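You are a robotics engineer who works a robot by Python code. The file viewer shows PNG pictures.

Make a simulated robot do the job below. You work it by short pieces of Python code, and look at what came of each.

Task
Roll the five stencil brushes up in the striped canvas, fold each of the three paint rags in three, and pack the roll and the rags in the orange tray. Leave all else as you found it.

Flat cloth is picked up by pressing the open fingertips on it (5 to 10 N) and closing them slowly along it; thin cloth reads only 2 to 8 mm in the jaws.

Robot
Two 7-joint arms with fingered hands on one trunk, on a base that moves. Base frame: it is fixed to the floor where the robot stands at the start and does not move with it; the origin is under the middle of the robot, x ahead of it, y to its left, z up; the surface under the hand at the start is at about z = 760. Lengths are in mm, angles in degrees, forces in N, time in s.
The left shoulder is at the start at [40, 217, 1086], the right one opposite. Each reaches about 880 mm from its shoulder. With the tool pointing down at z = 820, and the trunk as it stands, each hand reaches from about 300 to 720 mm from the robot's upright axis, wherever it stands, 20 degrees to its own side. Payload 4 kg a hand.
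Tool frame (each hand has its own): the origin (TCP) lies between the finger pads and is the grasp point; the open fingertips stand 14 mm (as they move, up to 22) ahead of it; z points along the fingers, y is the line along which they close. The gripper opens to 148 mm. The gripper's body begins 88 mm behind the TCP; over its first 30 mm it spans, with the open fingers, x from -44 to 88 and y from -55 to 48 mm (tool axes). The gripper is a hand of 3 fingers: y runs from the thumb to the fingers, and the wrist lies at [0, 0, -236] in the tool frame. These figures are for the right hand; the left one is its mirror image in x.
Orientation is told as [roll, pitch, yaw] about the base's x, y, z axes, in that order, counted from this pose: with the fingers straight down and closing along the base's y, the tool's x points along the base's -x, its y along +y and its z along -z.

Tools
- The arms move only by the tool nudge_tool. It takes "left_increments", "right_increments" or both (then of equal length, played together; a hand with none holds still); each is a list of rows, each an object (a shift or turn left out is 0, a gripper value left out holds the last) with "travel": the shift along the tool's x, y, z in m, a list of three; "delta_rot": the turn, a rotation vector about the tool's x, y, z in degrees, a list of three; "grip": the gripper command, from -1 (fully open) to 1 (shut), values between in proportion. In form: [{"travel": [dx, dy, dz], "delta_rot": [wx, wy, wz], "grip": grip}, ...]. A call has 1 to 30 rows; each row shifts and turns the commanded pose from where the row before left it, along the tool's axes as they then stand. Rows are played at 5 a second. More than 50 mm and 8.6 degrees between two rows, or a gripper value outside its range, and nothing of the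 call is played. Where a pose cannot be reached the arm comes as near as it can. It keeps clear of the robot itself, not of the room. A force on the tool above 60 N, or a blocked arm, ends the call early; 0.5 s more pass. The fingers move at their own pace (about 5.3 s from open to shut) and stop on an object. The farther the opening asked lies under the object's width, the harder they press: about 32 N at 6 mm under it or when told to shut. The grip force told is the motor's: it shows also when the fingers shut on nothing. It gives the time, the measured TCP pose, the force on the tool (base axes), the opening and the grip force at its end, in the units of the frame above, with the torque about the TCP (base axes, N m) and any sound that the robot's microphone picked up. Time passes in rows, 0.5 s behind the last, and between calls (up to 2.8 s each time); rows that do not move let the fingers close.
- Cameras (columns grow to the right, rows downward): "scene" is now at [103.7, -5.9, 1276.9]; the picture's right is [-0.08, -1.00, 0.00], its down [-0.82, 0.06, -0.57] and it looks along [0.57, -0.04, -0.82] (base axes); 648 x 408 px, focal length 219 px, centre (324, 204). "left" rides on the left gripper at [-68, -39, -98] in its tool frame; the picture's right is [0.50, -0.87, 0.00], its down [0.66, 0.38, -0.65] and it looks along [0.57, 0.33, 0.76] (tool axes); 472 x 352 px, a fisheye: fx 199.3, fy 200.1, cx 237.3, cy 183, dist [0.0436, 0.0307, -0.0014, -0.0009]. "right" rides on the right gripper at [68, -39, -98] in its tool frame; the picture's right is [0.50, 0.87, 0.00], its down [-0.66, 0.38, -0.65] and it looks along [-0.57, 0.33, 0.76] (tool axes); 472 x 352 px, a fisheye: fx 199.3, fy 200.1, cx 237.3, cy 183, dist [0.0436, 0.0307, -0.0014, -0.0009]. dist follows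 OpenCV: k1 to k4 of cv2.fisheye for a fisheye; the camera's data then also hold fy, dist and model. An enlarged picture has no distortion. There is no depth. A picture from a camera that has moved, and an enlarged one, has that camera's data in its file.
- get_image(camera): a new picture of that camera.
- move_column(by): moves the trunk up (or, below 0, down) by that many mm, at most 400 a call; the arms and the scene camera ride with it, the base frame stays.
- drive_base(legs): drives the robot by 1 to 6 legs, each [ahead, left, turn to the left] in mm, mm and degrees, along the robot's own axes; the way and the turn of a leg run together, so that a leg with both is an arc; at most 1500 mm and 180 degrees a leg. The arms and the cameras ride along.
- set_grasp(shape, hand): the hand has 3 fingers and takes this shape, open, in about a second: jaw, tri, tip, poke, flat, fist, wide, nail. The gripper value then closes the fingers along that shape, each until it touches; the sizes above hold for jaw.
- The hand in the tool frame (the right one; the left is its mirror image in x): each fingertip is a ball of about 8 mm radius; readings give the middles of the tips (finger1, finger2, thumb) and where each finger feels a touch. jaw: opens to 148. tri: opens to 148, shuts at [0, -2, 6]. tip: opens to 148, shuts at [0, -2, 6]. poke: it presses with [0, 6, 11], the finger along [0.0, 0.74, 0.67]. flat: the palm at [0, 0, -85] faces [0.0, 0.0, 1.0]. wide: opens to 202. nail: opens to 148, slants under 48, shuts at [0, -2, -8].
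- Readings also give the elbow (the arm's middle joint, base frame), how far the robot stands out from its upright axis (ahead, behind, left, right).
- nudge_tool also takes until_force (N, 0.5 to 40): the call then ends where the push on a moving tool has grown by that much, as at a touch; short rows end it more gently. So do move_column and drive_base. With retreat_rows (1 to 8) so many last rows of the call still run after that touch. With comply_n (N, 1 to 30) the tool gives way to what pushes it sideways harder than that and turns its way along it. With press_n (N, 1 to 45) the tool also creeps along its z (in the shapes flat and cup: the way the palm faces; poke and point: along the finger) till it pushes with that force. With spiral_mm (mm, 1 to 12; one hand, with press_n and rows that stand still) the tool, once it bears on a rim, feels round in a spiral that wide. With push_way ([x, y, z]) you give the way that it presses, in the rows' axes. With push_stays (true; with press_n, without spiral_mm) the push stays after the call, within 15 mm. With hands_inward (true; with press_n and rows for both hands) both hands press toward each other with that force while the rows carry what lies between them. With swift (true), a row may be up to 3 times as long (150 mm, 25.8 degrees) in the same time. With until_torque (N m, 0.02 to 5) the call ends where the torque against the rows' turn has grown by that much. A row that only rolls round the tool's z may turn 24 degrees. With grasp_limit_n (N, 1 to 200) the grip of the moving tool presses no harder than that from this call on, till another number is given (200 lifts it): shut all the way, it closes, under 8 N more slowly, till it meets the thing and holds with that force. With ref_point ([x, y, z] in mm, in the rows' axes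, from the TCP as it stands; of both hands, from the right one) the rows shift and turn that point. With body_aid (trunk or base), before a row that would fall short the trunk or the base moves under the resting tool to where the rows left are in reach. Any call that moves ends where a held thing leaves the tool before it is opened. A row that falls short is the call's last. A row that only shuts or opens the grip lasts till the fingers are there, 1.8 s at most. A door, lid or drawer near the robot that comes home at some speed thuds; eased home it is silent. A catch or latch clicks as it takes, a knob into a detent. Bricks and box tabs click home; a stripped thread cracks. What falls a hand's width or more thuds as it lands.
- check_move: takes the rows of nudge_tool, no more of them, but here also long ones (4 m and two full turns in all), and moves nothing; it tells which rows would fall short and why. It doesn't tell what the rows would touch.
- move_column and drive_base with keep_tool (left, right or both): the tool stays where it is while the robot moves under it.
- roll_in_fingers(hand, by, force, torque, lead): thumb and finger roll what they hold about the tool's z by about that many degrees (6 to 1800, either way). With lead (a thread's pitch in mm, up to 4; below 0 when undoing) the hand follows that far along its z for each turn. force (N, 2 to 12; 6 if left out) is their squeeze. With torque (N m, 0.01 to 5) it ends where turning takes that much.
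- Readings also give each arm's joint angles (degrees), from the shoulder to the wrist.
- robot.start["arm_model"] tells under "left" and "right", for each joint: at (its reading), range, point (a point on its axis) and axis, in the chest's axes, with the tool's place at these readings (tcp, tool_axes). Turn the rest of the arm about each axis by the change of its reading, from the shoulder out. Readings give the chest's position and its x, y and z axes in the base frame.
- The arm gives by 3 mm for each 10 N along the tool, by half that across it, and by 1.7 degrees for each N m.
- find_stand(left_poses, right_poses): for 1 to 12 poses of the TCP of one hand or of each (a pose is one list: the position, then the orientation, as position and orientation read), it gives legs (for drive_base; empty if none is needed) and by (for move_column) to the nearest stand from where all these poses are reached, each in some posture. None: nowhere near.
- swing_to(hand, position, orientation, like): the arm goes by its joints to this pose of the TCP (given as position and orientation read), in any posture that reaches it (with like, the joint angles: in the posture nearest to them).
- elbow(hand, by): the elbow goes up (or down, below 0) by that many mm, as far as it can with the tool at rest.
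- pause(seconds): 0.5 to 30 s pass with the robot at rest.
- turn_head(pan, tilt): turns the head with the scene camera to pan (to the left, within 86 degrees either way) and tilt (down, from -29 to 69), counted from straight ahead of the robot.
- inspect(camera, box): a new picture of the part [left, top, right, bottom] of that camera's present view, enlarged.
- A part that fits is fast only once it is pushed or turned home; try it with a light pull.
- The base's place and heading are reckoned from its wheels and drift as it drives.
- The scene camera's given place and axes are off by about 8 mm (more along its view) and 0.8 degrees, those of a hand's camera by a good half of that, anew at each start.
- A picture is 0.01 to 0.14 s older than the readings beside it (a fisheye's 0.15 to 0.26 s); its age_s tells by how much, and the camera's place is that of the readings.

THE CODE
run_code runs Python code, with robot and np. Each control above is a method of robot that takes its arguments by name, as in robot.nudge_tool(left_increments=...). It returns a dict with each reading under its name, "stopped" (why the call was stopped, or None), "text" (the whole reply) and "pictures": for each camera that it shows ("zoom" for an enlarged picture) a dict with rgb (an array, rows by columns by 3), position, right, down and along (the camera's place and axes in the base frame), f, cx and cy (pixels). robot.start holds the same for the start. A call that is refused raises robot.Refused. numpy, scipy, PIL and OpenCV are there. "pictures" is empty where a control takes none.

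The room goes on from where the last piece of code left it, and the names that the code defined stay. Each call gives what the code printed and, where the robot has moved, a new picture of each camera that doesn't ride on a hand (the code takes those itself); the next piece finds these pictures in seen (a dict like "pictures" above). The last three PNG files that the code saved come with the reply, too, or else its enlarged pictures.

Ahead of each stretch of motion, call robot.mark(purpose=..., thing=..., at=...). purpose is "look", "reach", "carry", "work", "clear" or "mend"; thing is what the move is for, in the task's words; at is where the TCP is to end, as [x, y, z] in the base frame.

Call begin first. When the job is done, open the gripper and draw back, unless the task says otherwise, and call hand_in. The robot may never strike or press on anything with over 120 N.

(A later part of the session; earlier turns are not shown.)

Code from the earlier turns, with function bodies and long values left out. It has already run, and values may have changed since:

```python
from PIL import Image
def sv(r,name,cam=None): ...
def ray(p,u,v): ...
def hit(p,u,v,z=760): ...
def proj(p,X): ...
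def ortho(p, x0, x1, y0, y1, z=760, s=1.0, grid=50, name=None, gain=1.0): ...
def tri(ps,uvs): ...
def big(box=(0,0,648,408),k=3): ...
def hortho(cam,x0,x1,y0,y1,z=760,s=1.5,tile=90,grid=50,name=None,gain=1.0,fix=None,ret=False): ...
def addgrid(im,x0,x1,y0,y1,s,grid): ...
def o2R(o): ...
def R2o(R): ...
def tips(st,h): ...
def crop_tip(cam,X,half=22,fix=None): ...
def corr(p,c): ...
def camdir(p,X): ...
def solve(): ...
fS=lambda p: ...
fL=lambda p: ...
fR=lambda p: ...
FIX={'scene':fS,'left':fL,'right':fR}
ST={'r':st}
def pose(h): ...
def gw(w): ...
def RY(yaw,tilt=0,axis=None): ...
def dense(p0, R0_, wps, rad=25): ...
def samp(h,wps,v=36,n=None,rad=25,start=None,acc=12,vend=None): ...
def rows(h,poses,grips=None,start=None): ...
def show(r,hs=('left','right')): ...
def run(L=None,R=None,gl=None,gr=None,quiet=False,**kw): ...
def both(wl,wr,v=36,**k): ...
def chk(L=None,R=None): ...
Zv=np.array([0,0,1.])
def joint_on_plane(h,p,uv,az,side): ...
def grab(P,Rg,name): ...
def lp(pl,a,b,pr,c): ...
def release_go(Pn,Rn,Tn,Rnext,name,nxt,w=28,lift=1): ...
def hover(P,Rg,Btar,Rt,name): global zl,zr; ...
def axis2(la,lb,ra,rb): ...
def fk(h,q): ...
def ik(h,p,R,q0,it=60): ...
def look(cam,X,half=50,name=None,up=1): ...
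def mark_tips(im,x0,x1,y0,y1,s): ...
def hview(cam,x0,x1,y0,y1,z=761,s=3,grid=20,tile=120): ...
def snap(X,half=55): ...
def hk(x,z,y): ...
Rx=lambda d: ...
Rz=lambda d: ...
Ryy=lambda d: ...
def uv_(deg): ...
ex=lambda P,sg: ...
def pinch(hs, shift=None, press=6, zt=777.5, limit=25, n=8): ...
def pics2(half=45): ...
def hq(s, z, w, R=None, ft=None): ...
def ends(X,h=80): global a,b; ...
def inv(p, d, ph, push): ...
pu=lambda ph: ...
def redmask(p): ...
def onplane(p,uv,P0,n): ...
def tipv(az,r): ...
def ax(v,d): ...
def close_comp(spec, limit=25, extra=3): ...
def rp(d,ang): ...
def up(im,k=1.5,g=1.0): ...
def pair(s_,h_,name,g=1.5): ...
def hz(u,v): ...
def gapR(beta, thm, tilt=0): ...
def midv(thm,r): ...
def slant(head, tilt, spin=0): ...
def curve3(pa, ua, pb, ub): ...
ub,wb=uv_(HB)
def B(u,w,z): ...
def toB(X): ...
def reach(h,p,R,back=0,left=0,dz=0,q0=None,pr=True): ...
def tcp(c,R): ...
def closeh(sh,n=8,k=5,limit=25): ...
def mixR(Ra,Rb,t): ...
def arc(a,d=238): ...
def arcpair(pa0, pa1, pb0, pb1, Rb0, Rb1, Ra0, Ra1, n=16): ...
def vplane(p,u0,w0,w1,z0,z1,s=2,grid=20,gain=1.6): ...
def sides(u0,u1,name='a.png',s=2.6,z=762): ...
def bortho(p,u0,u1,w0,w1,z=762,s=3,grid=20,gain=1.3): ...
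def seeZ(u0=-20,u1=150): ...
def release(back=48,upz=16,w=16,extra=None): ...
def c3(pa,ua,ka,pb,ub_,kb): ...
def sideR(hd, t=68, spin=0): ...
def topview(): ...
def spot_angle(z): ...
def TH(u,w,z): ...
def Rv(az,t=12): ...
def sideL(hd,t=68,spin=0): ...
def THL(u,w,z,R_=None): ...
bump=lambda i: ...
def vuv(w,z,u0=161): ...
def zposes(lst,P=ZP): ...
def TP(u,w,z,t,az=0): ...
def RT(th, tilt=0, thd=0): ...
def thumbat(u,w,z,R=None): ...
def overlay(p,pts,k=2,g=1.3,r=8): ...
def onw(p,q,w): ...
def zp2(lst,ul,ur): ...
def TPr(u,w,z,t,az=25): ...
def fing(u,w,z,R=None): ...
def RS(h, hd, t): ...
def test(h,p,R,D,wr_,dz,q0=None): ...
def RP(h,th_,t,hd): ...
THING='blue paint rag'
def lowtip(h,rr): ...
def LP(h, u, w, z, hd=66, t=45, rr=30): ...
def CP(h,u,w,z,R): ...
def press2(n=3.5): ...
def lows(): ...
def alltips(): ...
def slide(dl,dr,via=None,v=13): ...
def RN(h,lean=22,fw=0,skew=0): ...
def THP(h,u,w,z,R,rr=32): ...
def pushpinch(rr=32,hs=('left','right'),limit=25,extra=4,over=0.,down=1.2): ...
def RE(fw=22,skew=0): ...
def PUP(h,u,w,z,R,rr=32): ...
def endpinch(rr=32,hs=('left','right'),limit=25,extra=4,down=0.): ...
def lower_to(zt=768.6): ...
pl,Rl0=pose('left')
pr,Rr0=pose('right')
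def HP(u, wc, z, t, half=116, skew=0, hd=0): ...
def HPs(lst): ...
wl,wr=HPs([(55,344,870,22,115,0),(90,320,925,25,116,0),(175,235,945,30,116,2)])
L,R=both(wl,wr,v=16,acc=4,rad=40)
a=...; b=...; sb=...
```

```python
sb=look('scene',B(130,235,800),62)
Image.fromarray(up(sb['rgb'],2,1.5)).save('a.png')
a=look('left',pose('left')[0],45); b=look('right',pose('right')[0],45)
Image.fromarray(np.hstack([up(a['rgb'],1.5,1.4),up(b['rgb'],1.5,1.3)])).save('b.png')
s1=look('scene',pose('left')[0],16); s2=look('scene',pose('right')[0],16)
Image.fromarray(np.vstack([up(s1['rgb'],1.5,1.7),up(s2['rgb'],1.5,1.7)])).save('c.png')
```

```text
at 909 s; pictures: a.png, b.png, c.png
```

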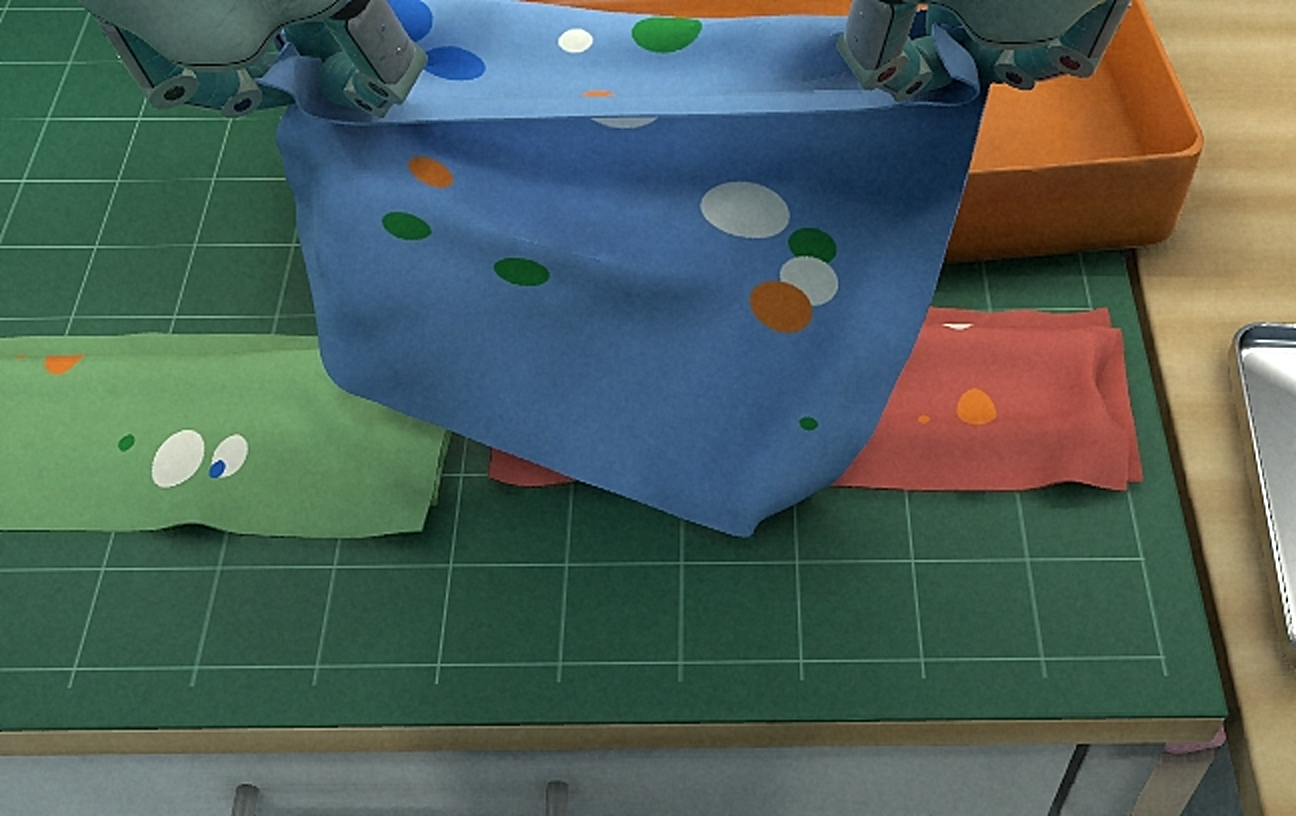

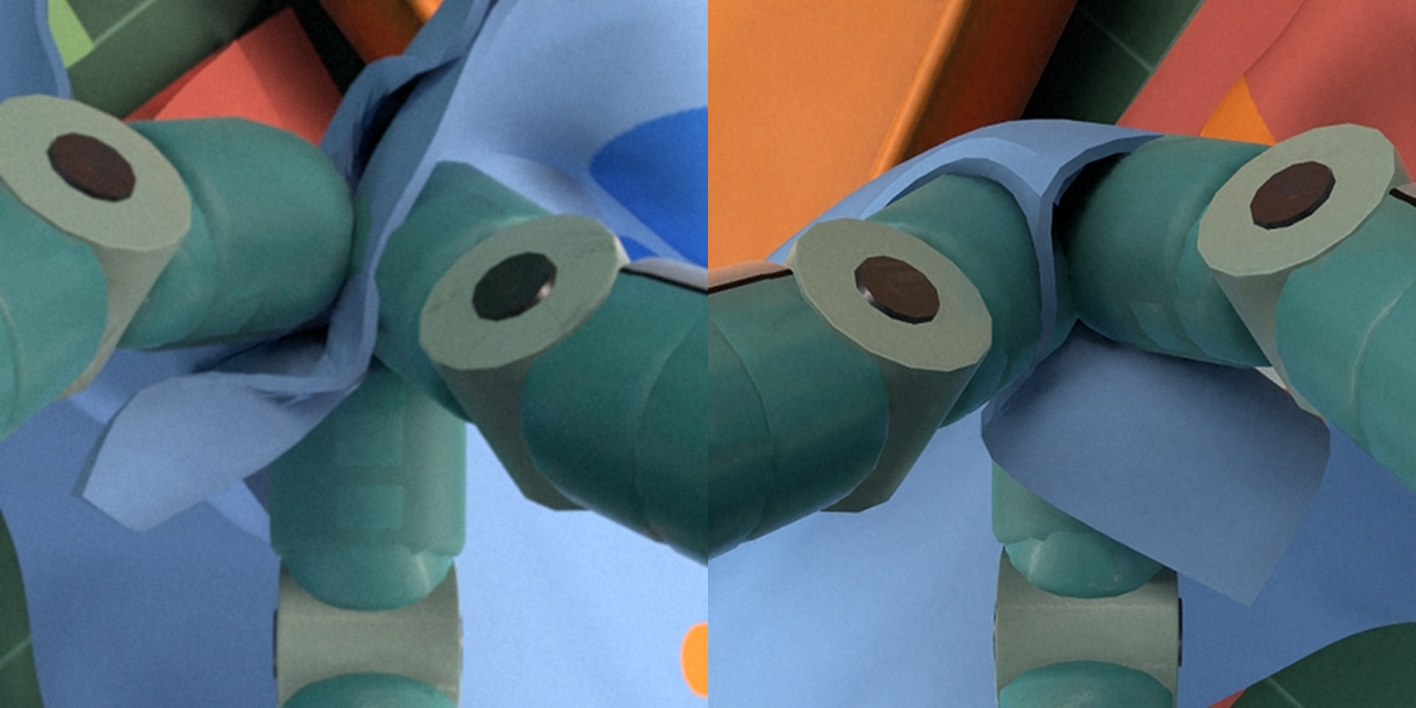

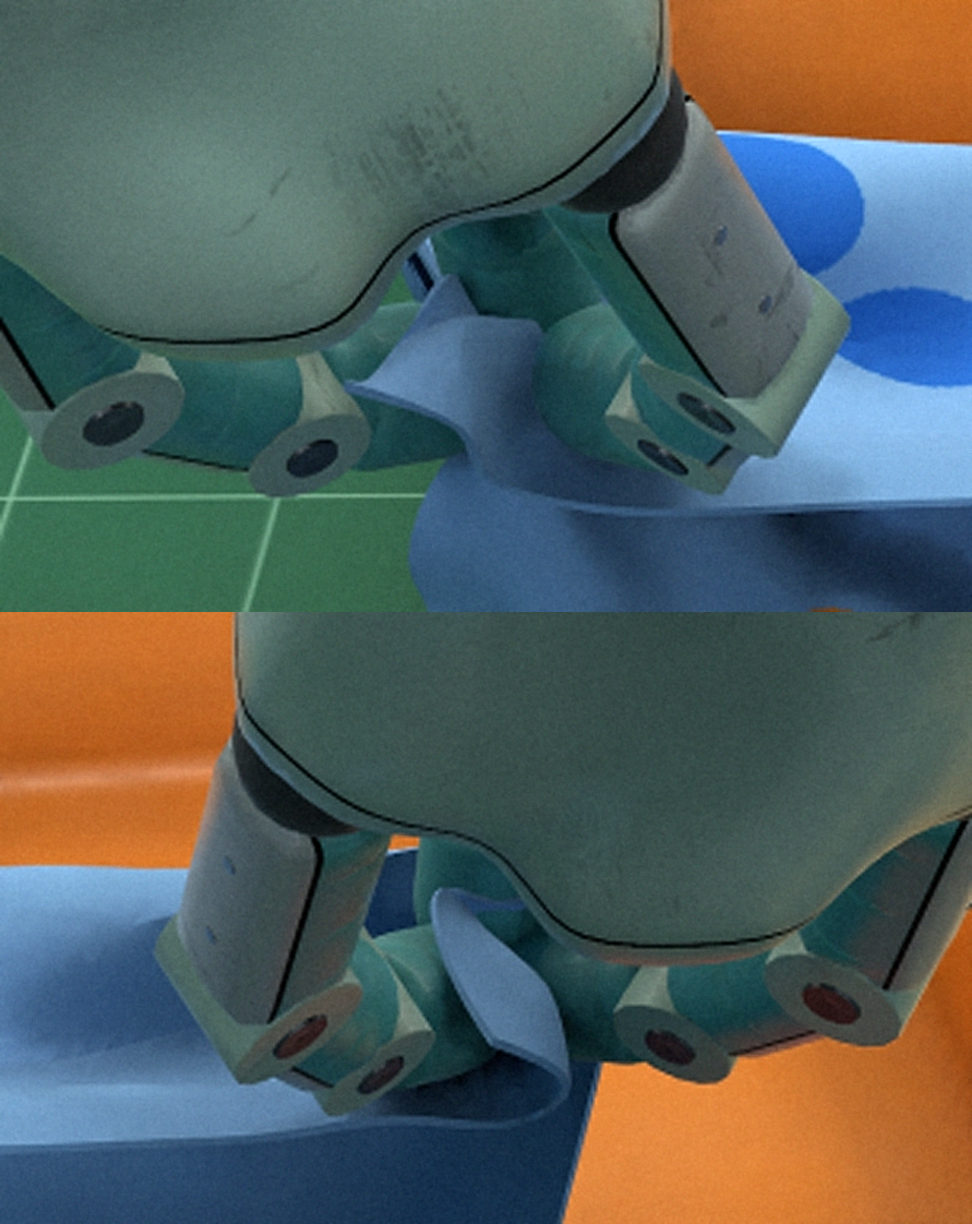

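```python
robot.mark(purpose='mend',thing=THING,at=[float(x) for x in HP(170,210,1090,35)[0][0]])
wl,wr=HPs([(150,230,1020,32,115,2),(170,210,1090,35,115,3)])
L,R=both(wl,wr,v=16,acc=4,rad=30); print(len(L))
if 'every row' in chk(L,R):
    r=run(L,R); alltips()
    sb=look('scene',B(170,210,950),90)
    Image.fromarray(up(sb['rgb'],2,1.5)).save('a.png')
    a=look('left',pose('left')[0],55); b=look('right',pose('right')[0],55)
    Image.fromarray(np.hstack([up(a['rgb'],1.5,1.4),up(b['rgb'],1.5,1.3)])).save('b.png')
```

```text
14
every row is in reach
left fingertips at the last pose, as now bent (base frame): [[406.0, 593.0, 1088.0], [409.0, 573.0, 1087.0], [417.0, 584.0, 1092.0]]
right fingertips at the last pose, as now bent (base frame): [[457.0, 349.0, 1087.0], [450.0, 362.0, 1088.0], [463.0, 359.0, 1093.0]]
left [409.4, 582.6, 1094.9] [-35.1, -0.4, 101.4] F [-1.3, -1.6, -2.4] w 0.0 gf 24.9 tips [[-11.5, 4.6, 4.9], [9.0, 5.9, 5.1], [-0.2, -4.7, 6.2]]
right [453.0, 357.0, 1094.4] [-35.1, -0.2, 101.4] F [-0.6, -2.1, 1.6] w 0.0 gf 24.8 tips [[8.9, 2.6, 7.0], [-4.9, 5.8, 3.6], [0.2, -6.6, 7.0]]
 t 912.7 stopped None {"left joints allow a turn about the tool's z of": [230.0, -150.0], "right joints allow a turn about the tool's z of": [150.0, -220.0]}
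left [[160.0, 335.0, 1088.0], [160.0, 315.0, 1087.0], [168.0, 324.0, 1093.0]]
right [[174.0, 85.0, 1087.0], [169.0, 99.0, 1088.0], [181.0, 94.0, 1092.0]]
at 913 s; pictures: scene, a.png, b.png
```

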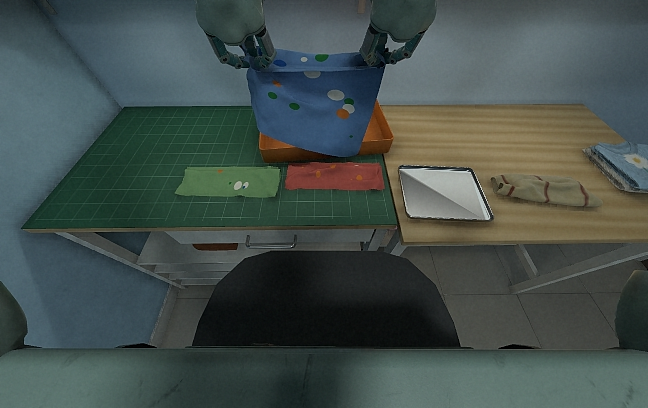

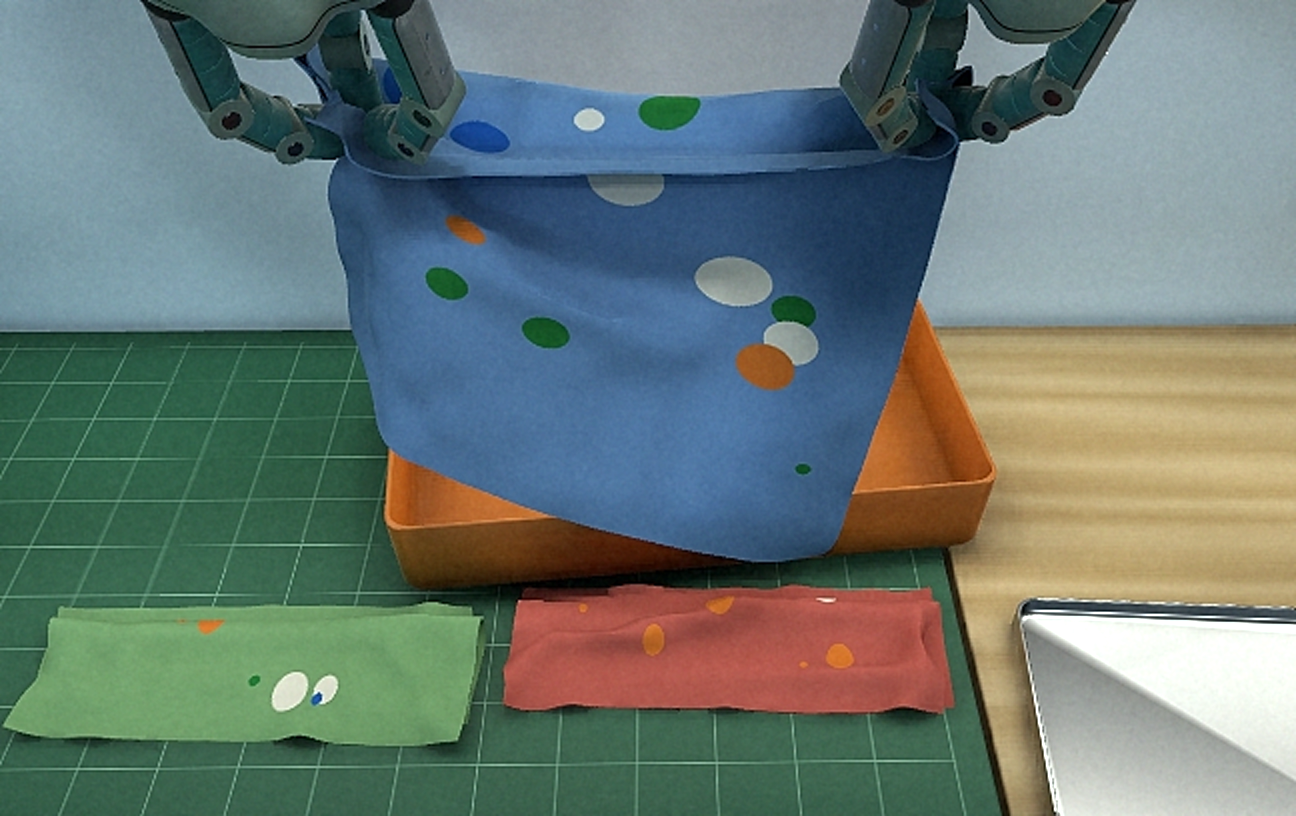

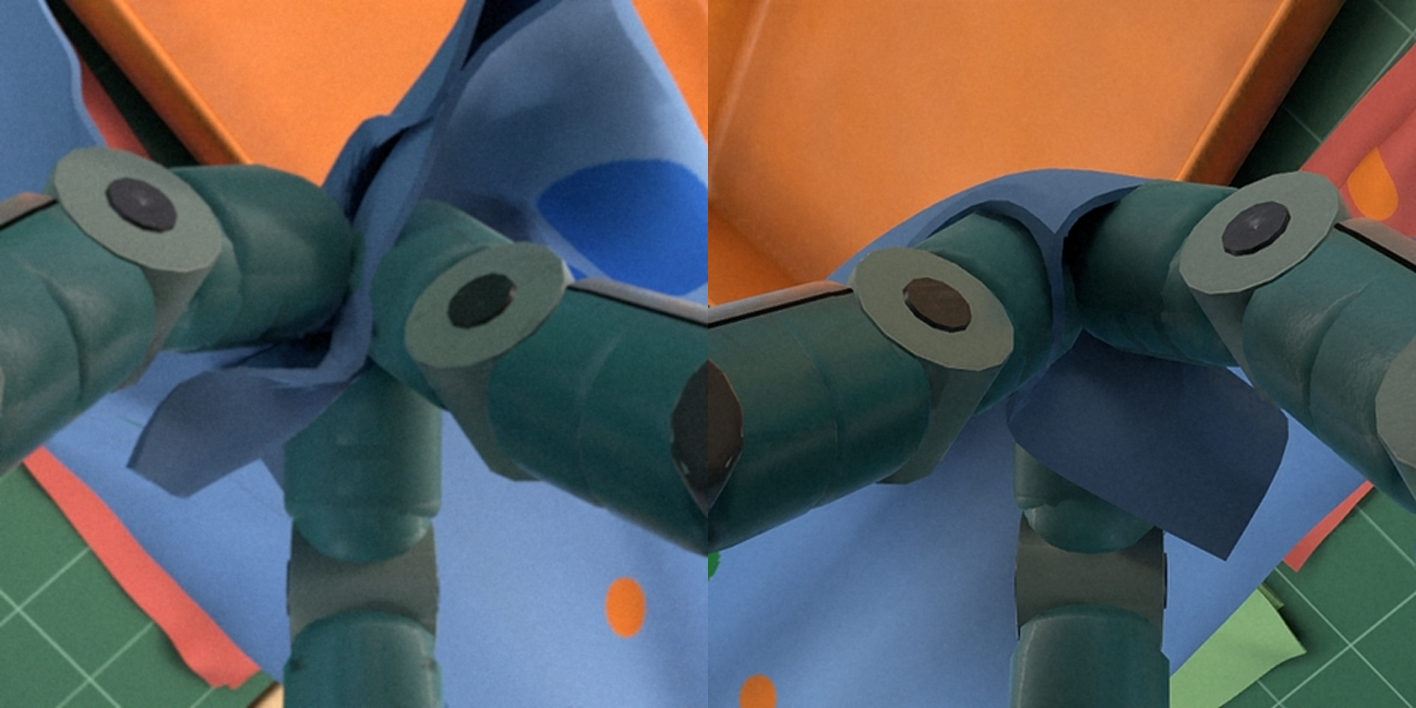

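```python
r=robot.nudge_tool(left_increments=[{'grip':1}]*8,grasp_limit_n=9); ST['r']=r; show(r)
sb=look('scene',B(170,210,950),90)
Image.fromarray(up(sb['rgb'],2,1.5)).save('a.png')
a=look('left',pose('left')[0],55)
Image.fromarray(up(a['rgb'],1.5,1.4)).save('b.png')
```

```text
left [409.3, 582.7, 1094.9] [-35.1, -0.5, 101.4] F [-1.7, -1.3, -2.5] w 0.0 gf 9.4 tips [[-11.3, 5.2, 6.1], [9.3, 6.1, 5.6], [-0.2, -4.7, 6.2]]
right [453.0, 356.8, 1094.5] [-35.1, -0.2, 101.4] F [0.0, -2.3, 1.2] w 0.0 gf 25.1 tips [[8.9, 2.6, 7.0], [-4.9, 5.8, 3.6], [0.2, -6.6, 7.0]]
 t 914.5 stopped None {'left_mean force': [-1.51, -1.46, -2.37], 'right_mean force': [-0.28, -2.3, 1.3], "left joints allow a turn about the tool's z of": [230.0, -150.0]}
at 915 s; pictures: scene, a.png, b.png
```

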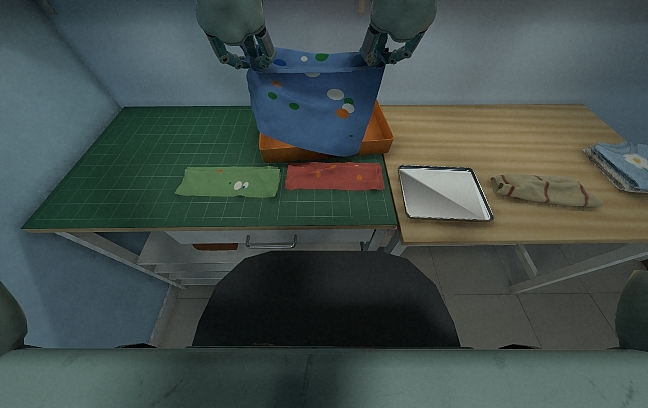

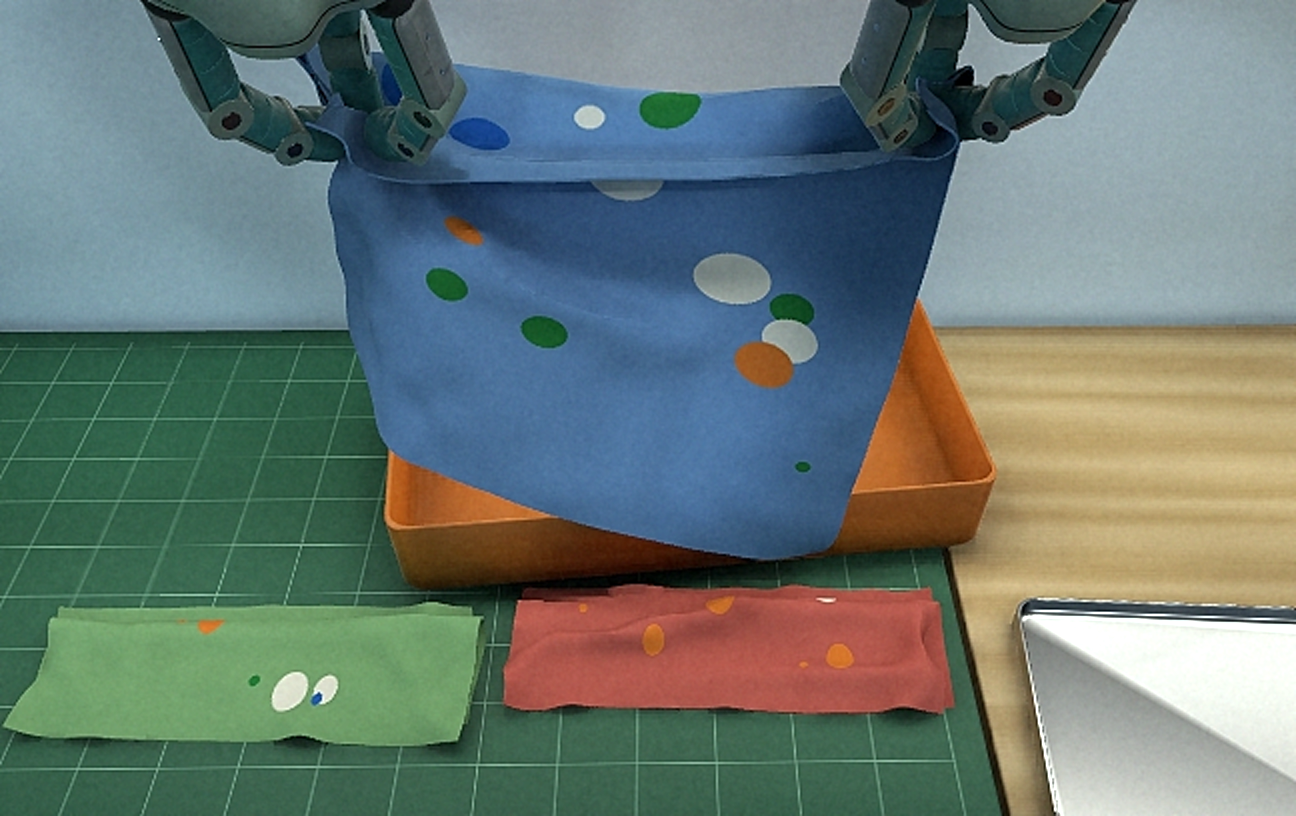

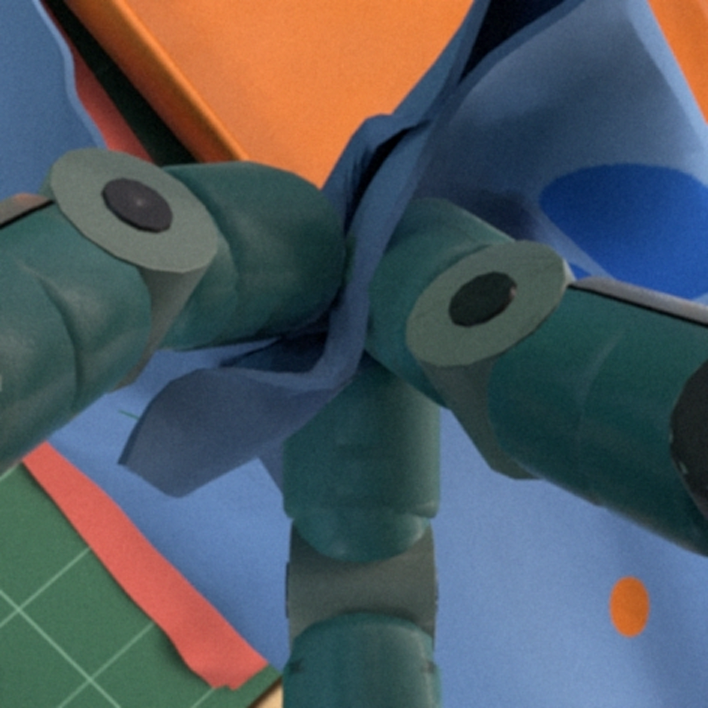

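```python
r=robot.nudge_tool(left_increments=[{'grip':1}]*8,grasp_limit_n=2); ST['r']=r; show(r)
sb=look('scene',B(170,210,950),90)
Image.fromarray(up(sb['rgb'],2,1.5)).save('a.png')
a=look('left',pose('left')[0],55)
Image.fromarray(up(a['rgb'],1.5,1.4)).save('b.png')
```

```text
left [409.3, 582.7, 1094.9] [-35.1, -0.5, 101.4] F [-1.7, -1.3, -2.3] w 0.0 gf 1.9 tips [[-11.4, 6.2, 6.2], [10.1, 7.5, 6.3], [-0.2, -4.7, 6.2]]
right [452.9, 356.8, 1094.5] [-35.1, -0.2, 101.4] F [0.0, -2.7, 1.3] w 0.0 gf 24.5 tips [[8.9, 2.6, 7.0], [-4.9, 5.8, 3.6], [0.2, -6.6, 7.0]]
 t 916.2 stopped None {'left_mean force': [-1.55, -1.31, -2.39], 'right_mean force': [-0.26, -2.46, 1.34], "left joints allow a turn about the tool's z of": [230.0, -150.0]}
at 916 s; pictures: scene, a.png, b.png
```

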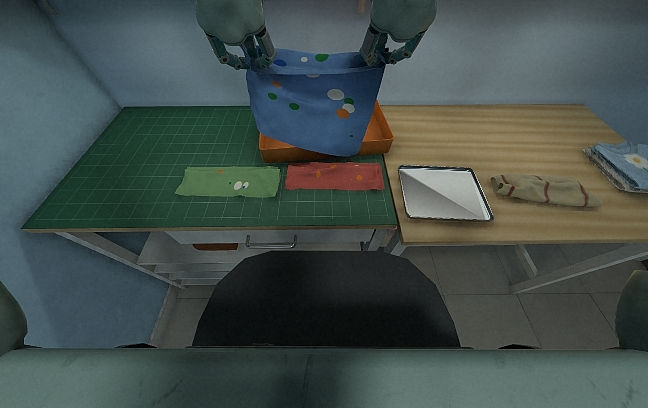

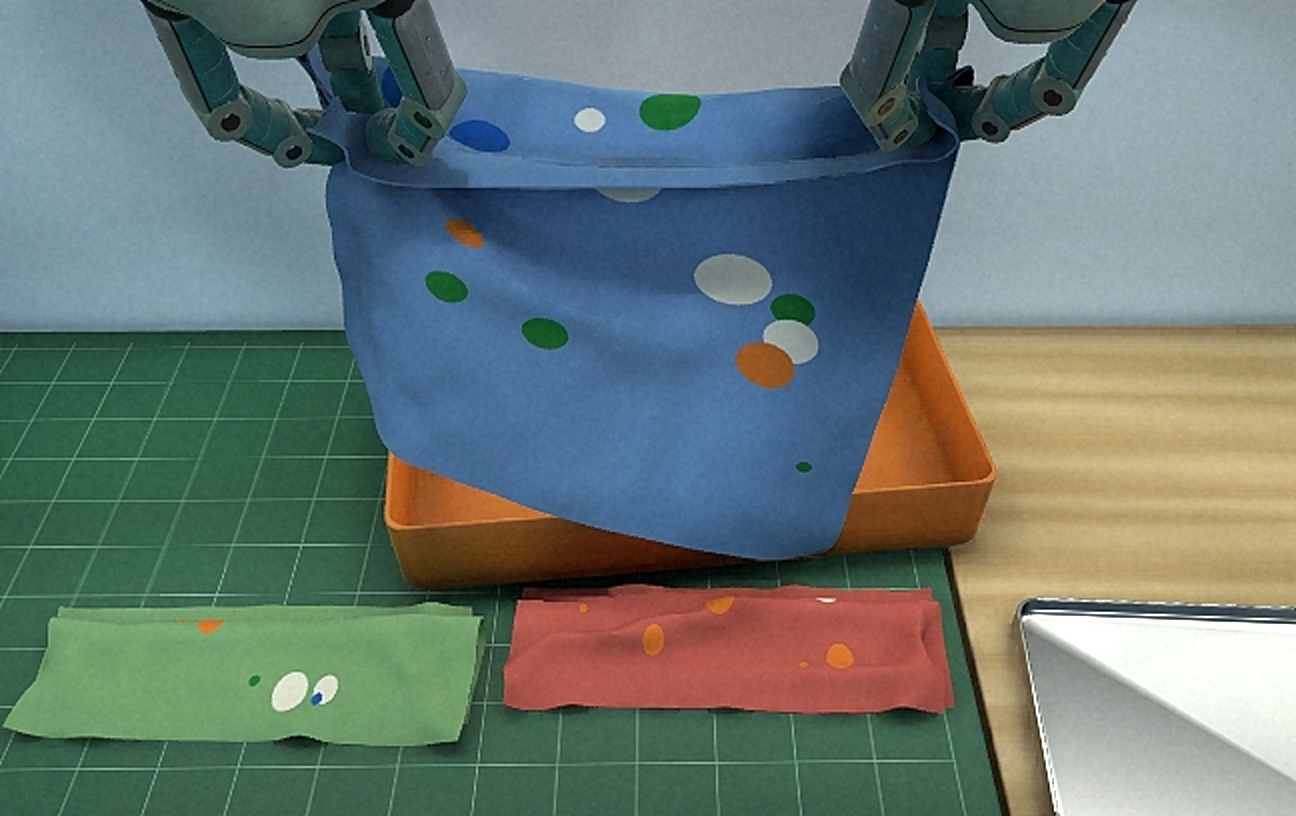

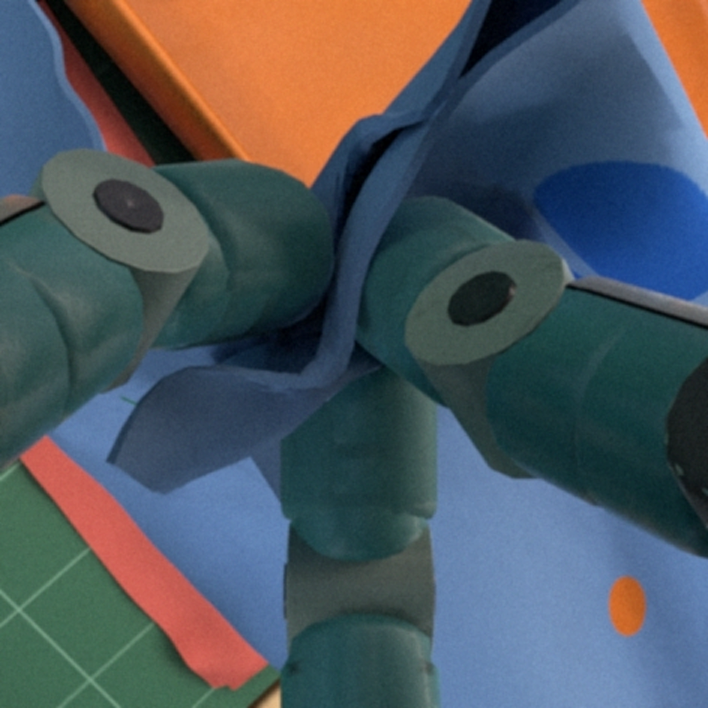

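```python
r=robot.nudge_tool(left_increments=[{'grip':1}]*2,grasp_limit_n=25); ST['r']=r
sb=look('scene',B(170,210,950),90); Image.fromarray(vplane(sb,168,40,380,790,1120,s=2.4)).save('c.png')
def P1(h,u,w,z,t): R=RT(0,t,0); return (B(u,w,z)-6*R[:,2],R)
robot.mark(purpose='mend',thing=THING,at=[float(x) for x in P1('left',42,310,779,20)[0]])
wl=[P1('left',80,322,1060,28),P1('left',52,320,990,25),P1('left',72,318,900,23),P1('left',68,316,850,21),P1('left',42,310,779,20)]
wr=[P1('right',85,93,1062,28),P1('right',55,93,992,25),P1('right',72,96,905,23),P1('right',68,100,865,21),P1('right',50,110,822,20)]
L,R=both(wl,wr,v=18,acc=5,rad=30); print(len(L))
if 'every row' in chk(L,R):
    r=run(L,R,until_force=8) if False else run(L,R); alltips()
    sb=look('scene',B(60,220,780),55)
    Image.fromarray(up(sb['rgb'],2,1.5)).save('a.png')
    a=look('left',pose('left')[0],100)
    Image.fromarray(up(a['rgb'],1.8,1.4)).save('b.png')
```

```text
25
every row is in reach
left fingertips at the last pose, as now bent (base frame): [[286.0, 560.0, 777.0], [288.0, 540.0, 777.0], [297.0, 551.0, 779.0]]
right fingertips at the last pose, as now bent (base frame): [[330.0, 347.0, 820.0], [324.0, 360.0, 822.0], [338.0, 357.0, 823.0]]
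left [290.8, 549.3, 784.5] [-20.0, 0.4, 98.5] F [-1.0, -1.1, -0.7] w 0.0 gf 24.9 tips [[-10.9, 6.5, 5.4], [9.8, 7.7, 5.1], [0.3, -3.6, 7.2]]
right [328.8, 355.2, 827.1] [-20.1, -0.4, 98.4] F [-0.8, -1.6, 1.2] w 0.0 gf 25.4 tips [[8.9, 2.6, 7.0], [-4.9, 5.8, 3.6], [0.2, -6.6, 7.0]]
 t 922.5 stopped None {"left joints allow a turn about the tool's z of": [290.0, -110.0], "right joints allow a turn about the tool's z of": [120.0, -290.0]}
left [[35.0, 319.0, 777.0], [33.0, 298.0, 777.0], [45.0, 308.0, 779.0]]
right [[48.0, 102.0, 820.0], [44.0, 115.0, 822.0], [57.0, 110.0, 823.0]]
at 923 s; pictures: scene, c.png, a.png, b.png
```

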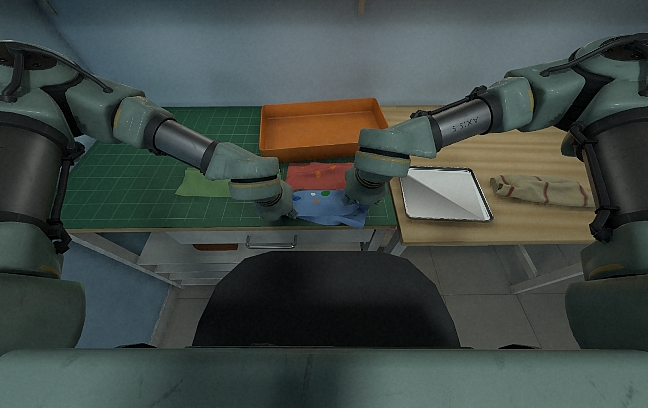

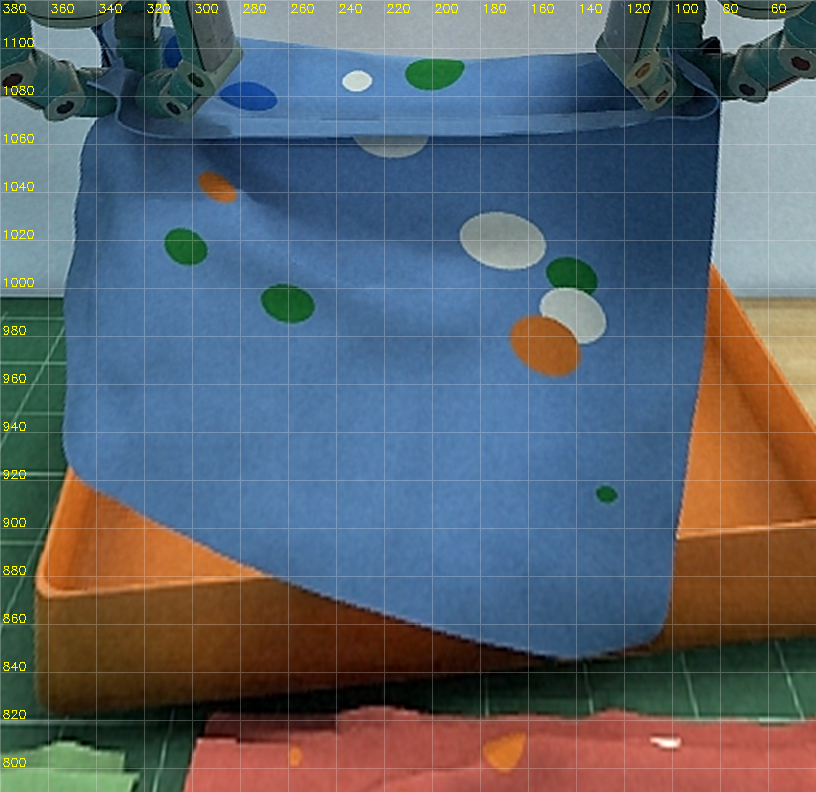

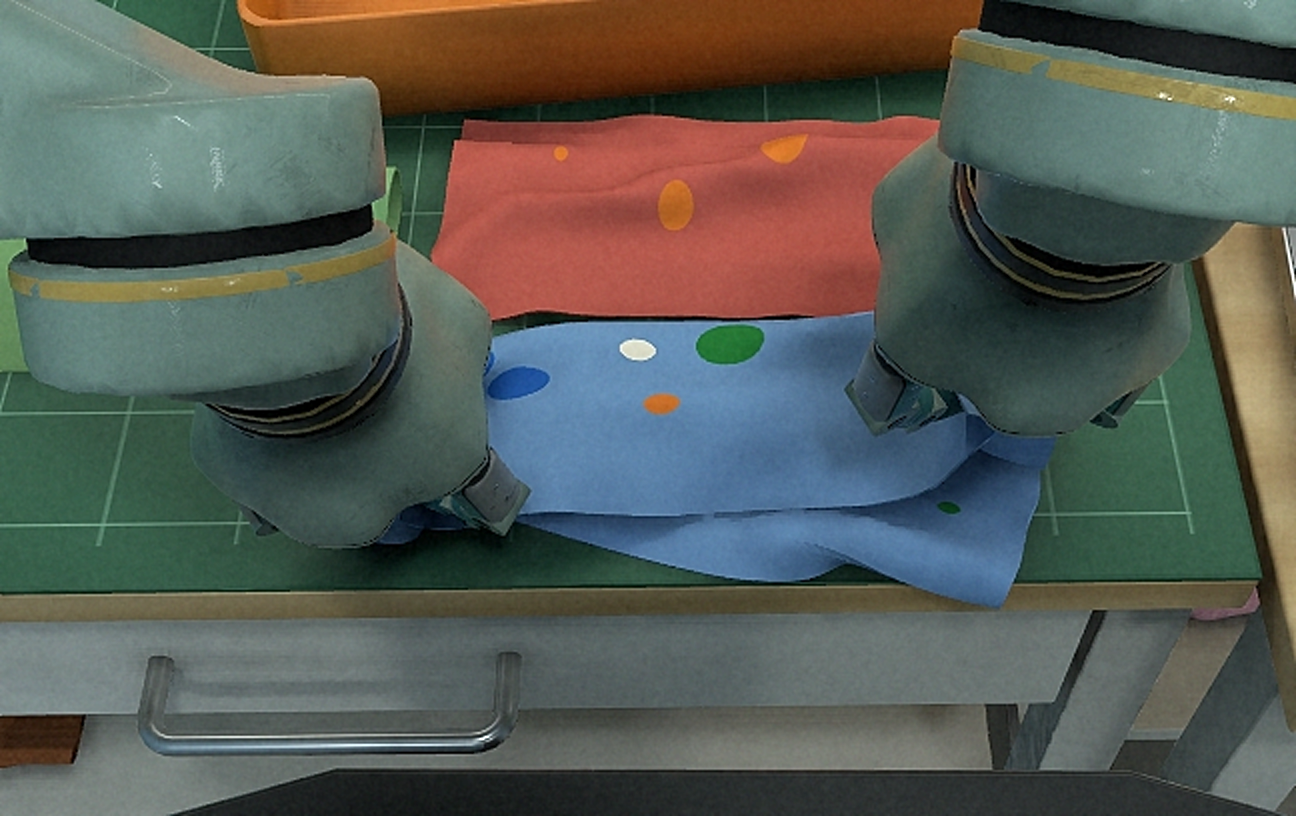

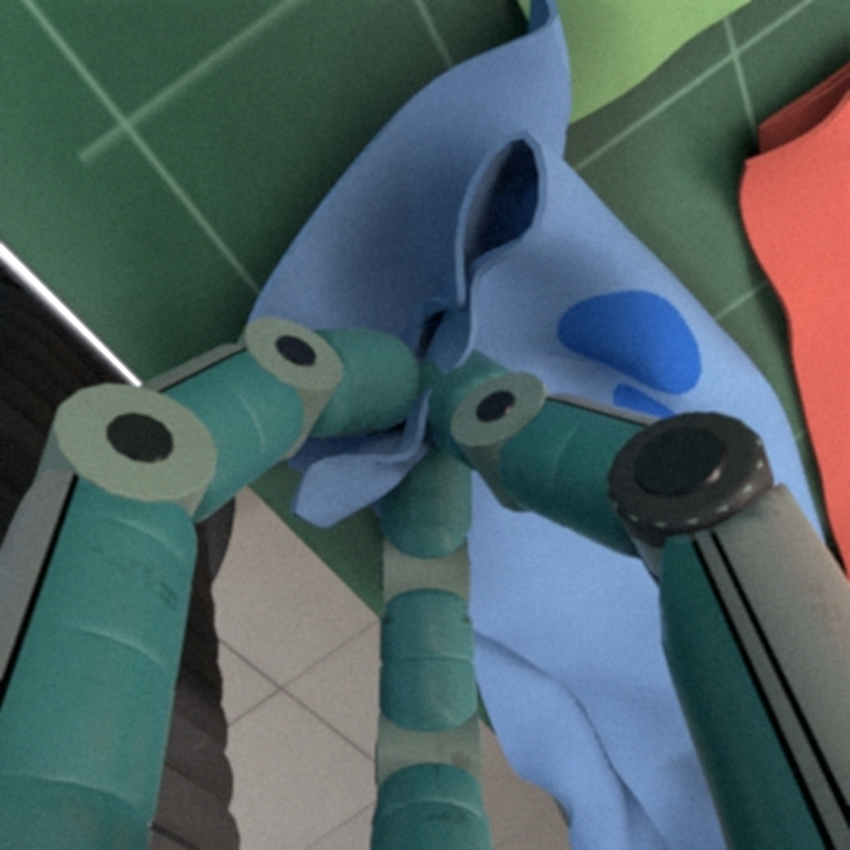

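```python
h='left'; az=30; k=6
d=-np.array([np.cos(np.radians(az)),np.sin(np.radians(az)),0])*15; upv=pose(h)[1].T@Zv; dn=-upv*3
rws=[{'travel':[float(x) for x in (d/k+(dn if i==0 else 0))/1000],'grip':gw(32)} for i in range(k)]+[{'grip':gw(32)}]
rws+=[{'travel':[float(x) for x in upv*s_/1000]} for s_ in (4,8,9,6)]
r=robot.nudge_tool(left_increments=rws); ST['r']=r; show(r,['left']); alltips()
a=look('left',B(40,315,768),85)
Image.fromarray(up(a['rgb'],1.8,1.4)).save('b.png')
Image.fromarray(bortho(a,-10,120,250,390,s=6,z=768,grid=10)).save('a.png')
```

```text
left [295.8, 563.6, 810.9] [-20.0, 0.4, 98.4] F [-0.2, -1.1, -2.3] w 31.6 gf 0.1 tips [[-20.7, 12.0, 6.3], [21.0, 11.8, 6.1], [-0.9, -23.8, 6.1]]
 t 925.2 stopped None {"left joints allow a turn about the tool's z of": [280.0, -120.0]}
left [[37.0, 342.0, 801.0], [37.0, 300.0, 801.0], [70.0, 322.0, 813.0]]
right [[48.0, 102.0, 820.0], [44.0, 115.0, 822.0], [57.0, 110.0, 823.0]]
at 925 s; pictures: scene, b.png, a.png
```

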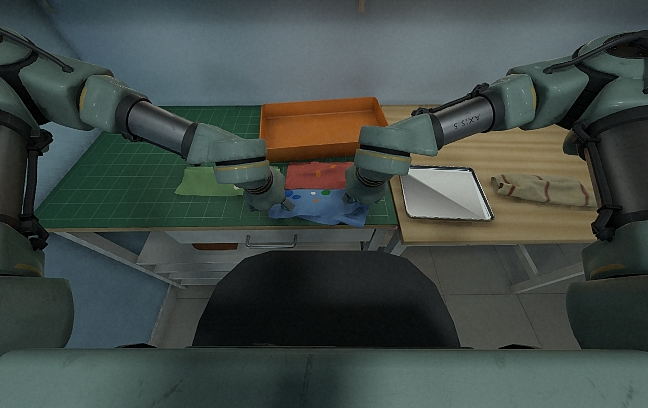

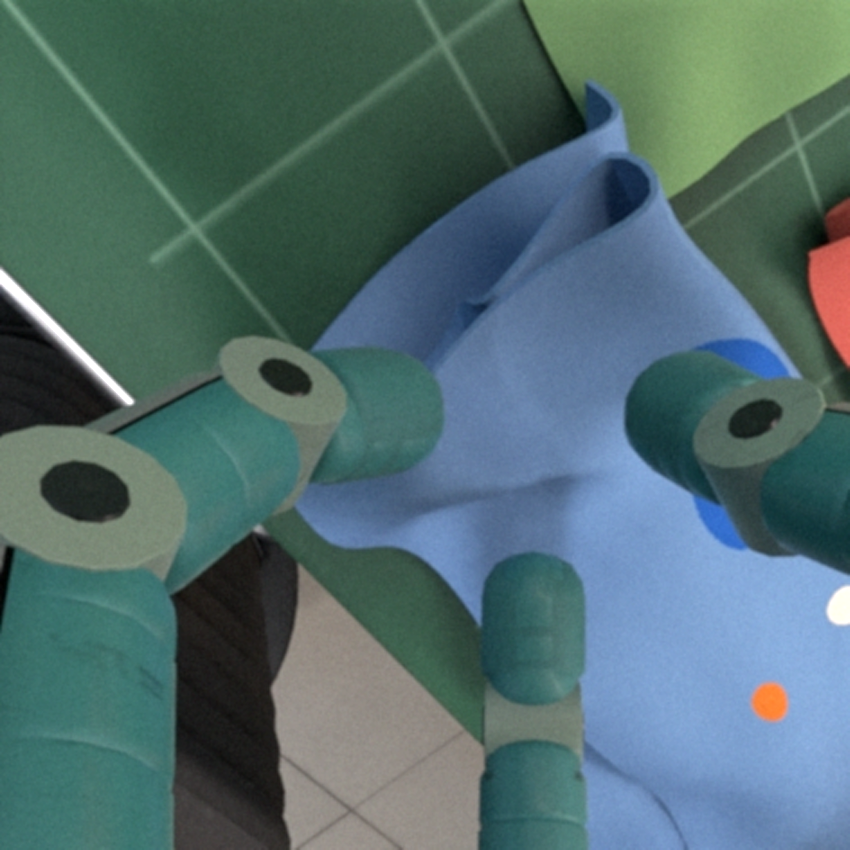

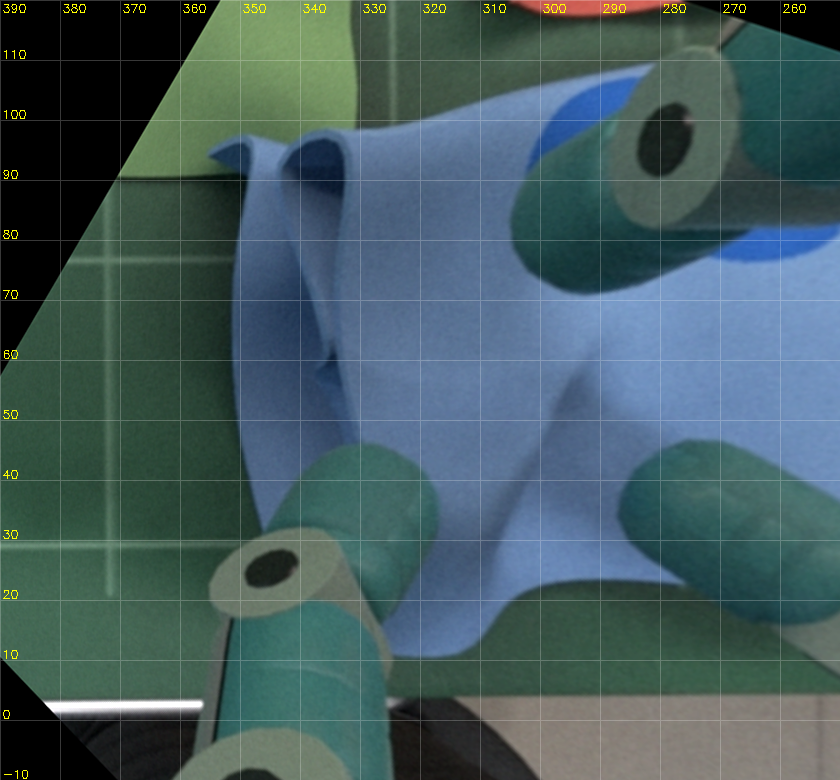

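```python
alltips()
zs=look('scene',B(150,280,780),95)
Image.fromarray(up(zs['rgb'],1.6,1.5)).save('a.png')
pl_=FIX['left'](robot.get_image(camera='left')['pictures']['left']); pr_=FIX['right'](robot.get_image(camera='right')['pictures']['right'])
Image.fromarray(np.hstack([up(pl_['rgb'],1.7,1.3),up(pr_['rgb'],1.7,1.3)])).save('b.png')
Image.fromarray(bortho(zs,-30,260,60,400,z=764,s=3.2,gain=1.8)).save('c.png')
print(ST['r']['text'])
```

```text
left [[37.0, 342.0, 801.0], [37.0, 300.0, 801.0], [70.0, 322.0, 813.0]]
right [[48.0, 102.0, 820.0], [44.0, 115.0, 822.0], [57.0, 110.0, 823.0]]
time_s: 925.2
left_position: [295.8, 563.6, 810.9]
left_orientation: [-20.0, 0.4, 98.4]
left_contact_force: [-0.2, -1.1, -2.3]
left_wrist_torque: [0.21, -0.14, 0.05]
left_width: 31.6
left_gripper_force: 0.1
left_shape: jaw
left_fingertips: [[-20.7, 12.0, 6.3], [21.0, 11.8, 6.1], [-0.9, -23.8, 6.1]]
left_joint angles: [103.4, 31.4, -118.2, 134.2, -142.4, 85.7, 84.5]
left_elbow: [197.0, 808.0, 1147.0]
right_position: [328.9, 355.4, 827.5]
right_orientation: [-20.2, -0.3, 98.4]
right_contact_force: [0.0, -1.5, 1.3]
right_wrist_torque: [0.24, 0.12, 0.11]
right_width: 0.0
right_gripper_force: 24.9
right_shape: jaw
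right_fingertips: [[8.9, 2.6, 7.0], [-4.9, 5.8, 3.6], [0.2, -6.6, 7.0]]
right_joint angles: [98.9, 26.0, -108.0, 130.7, -142.1, 95.1, 79.4]
right_elbow: [315.0, 82.0, 1128.0]
left joints allow a turn about the tool's z of: [280.0, -120.0]
trunk travel left (down, up): [-257.0, 249.0]
robot x, y, heading: [-106.7, 380.5, 8.0]
stands out: [480.0, 280.0, 460.0, 420.0]
chest position: [-102.6, 379.4, 1084.1]
chest axes: [[0.9906, 0.1366, -0.0043], [-0.1366, 0.9906, -0.0002], [0.0042, 0.0008, 1.0]]
head pan, tilt: [-0.1, 56.0]
at 925 s; pictures: a.png, b.png, c.png
```

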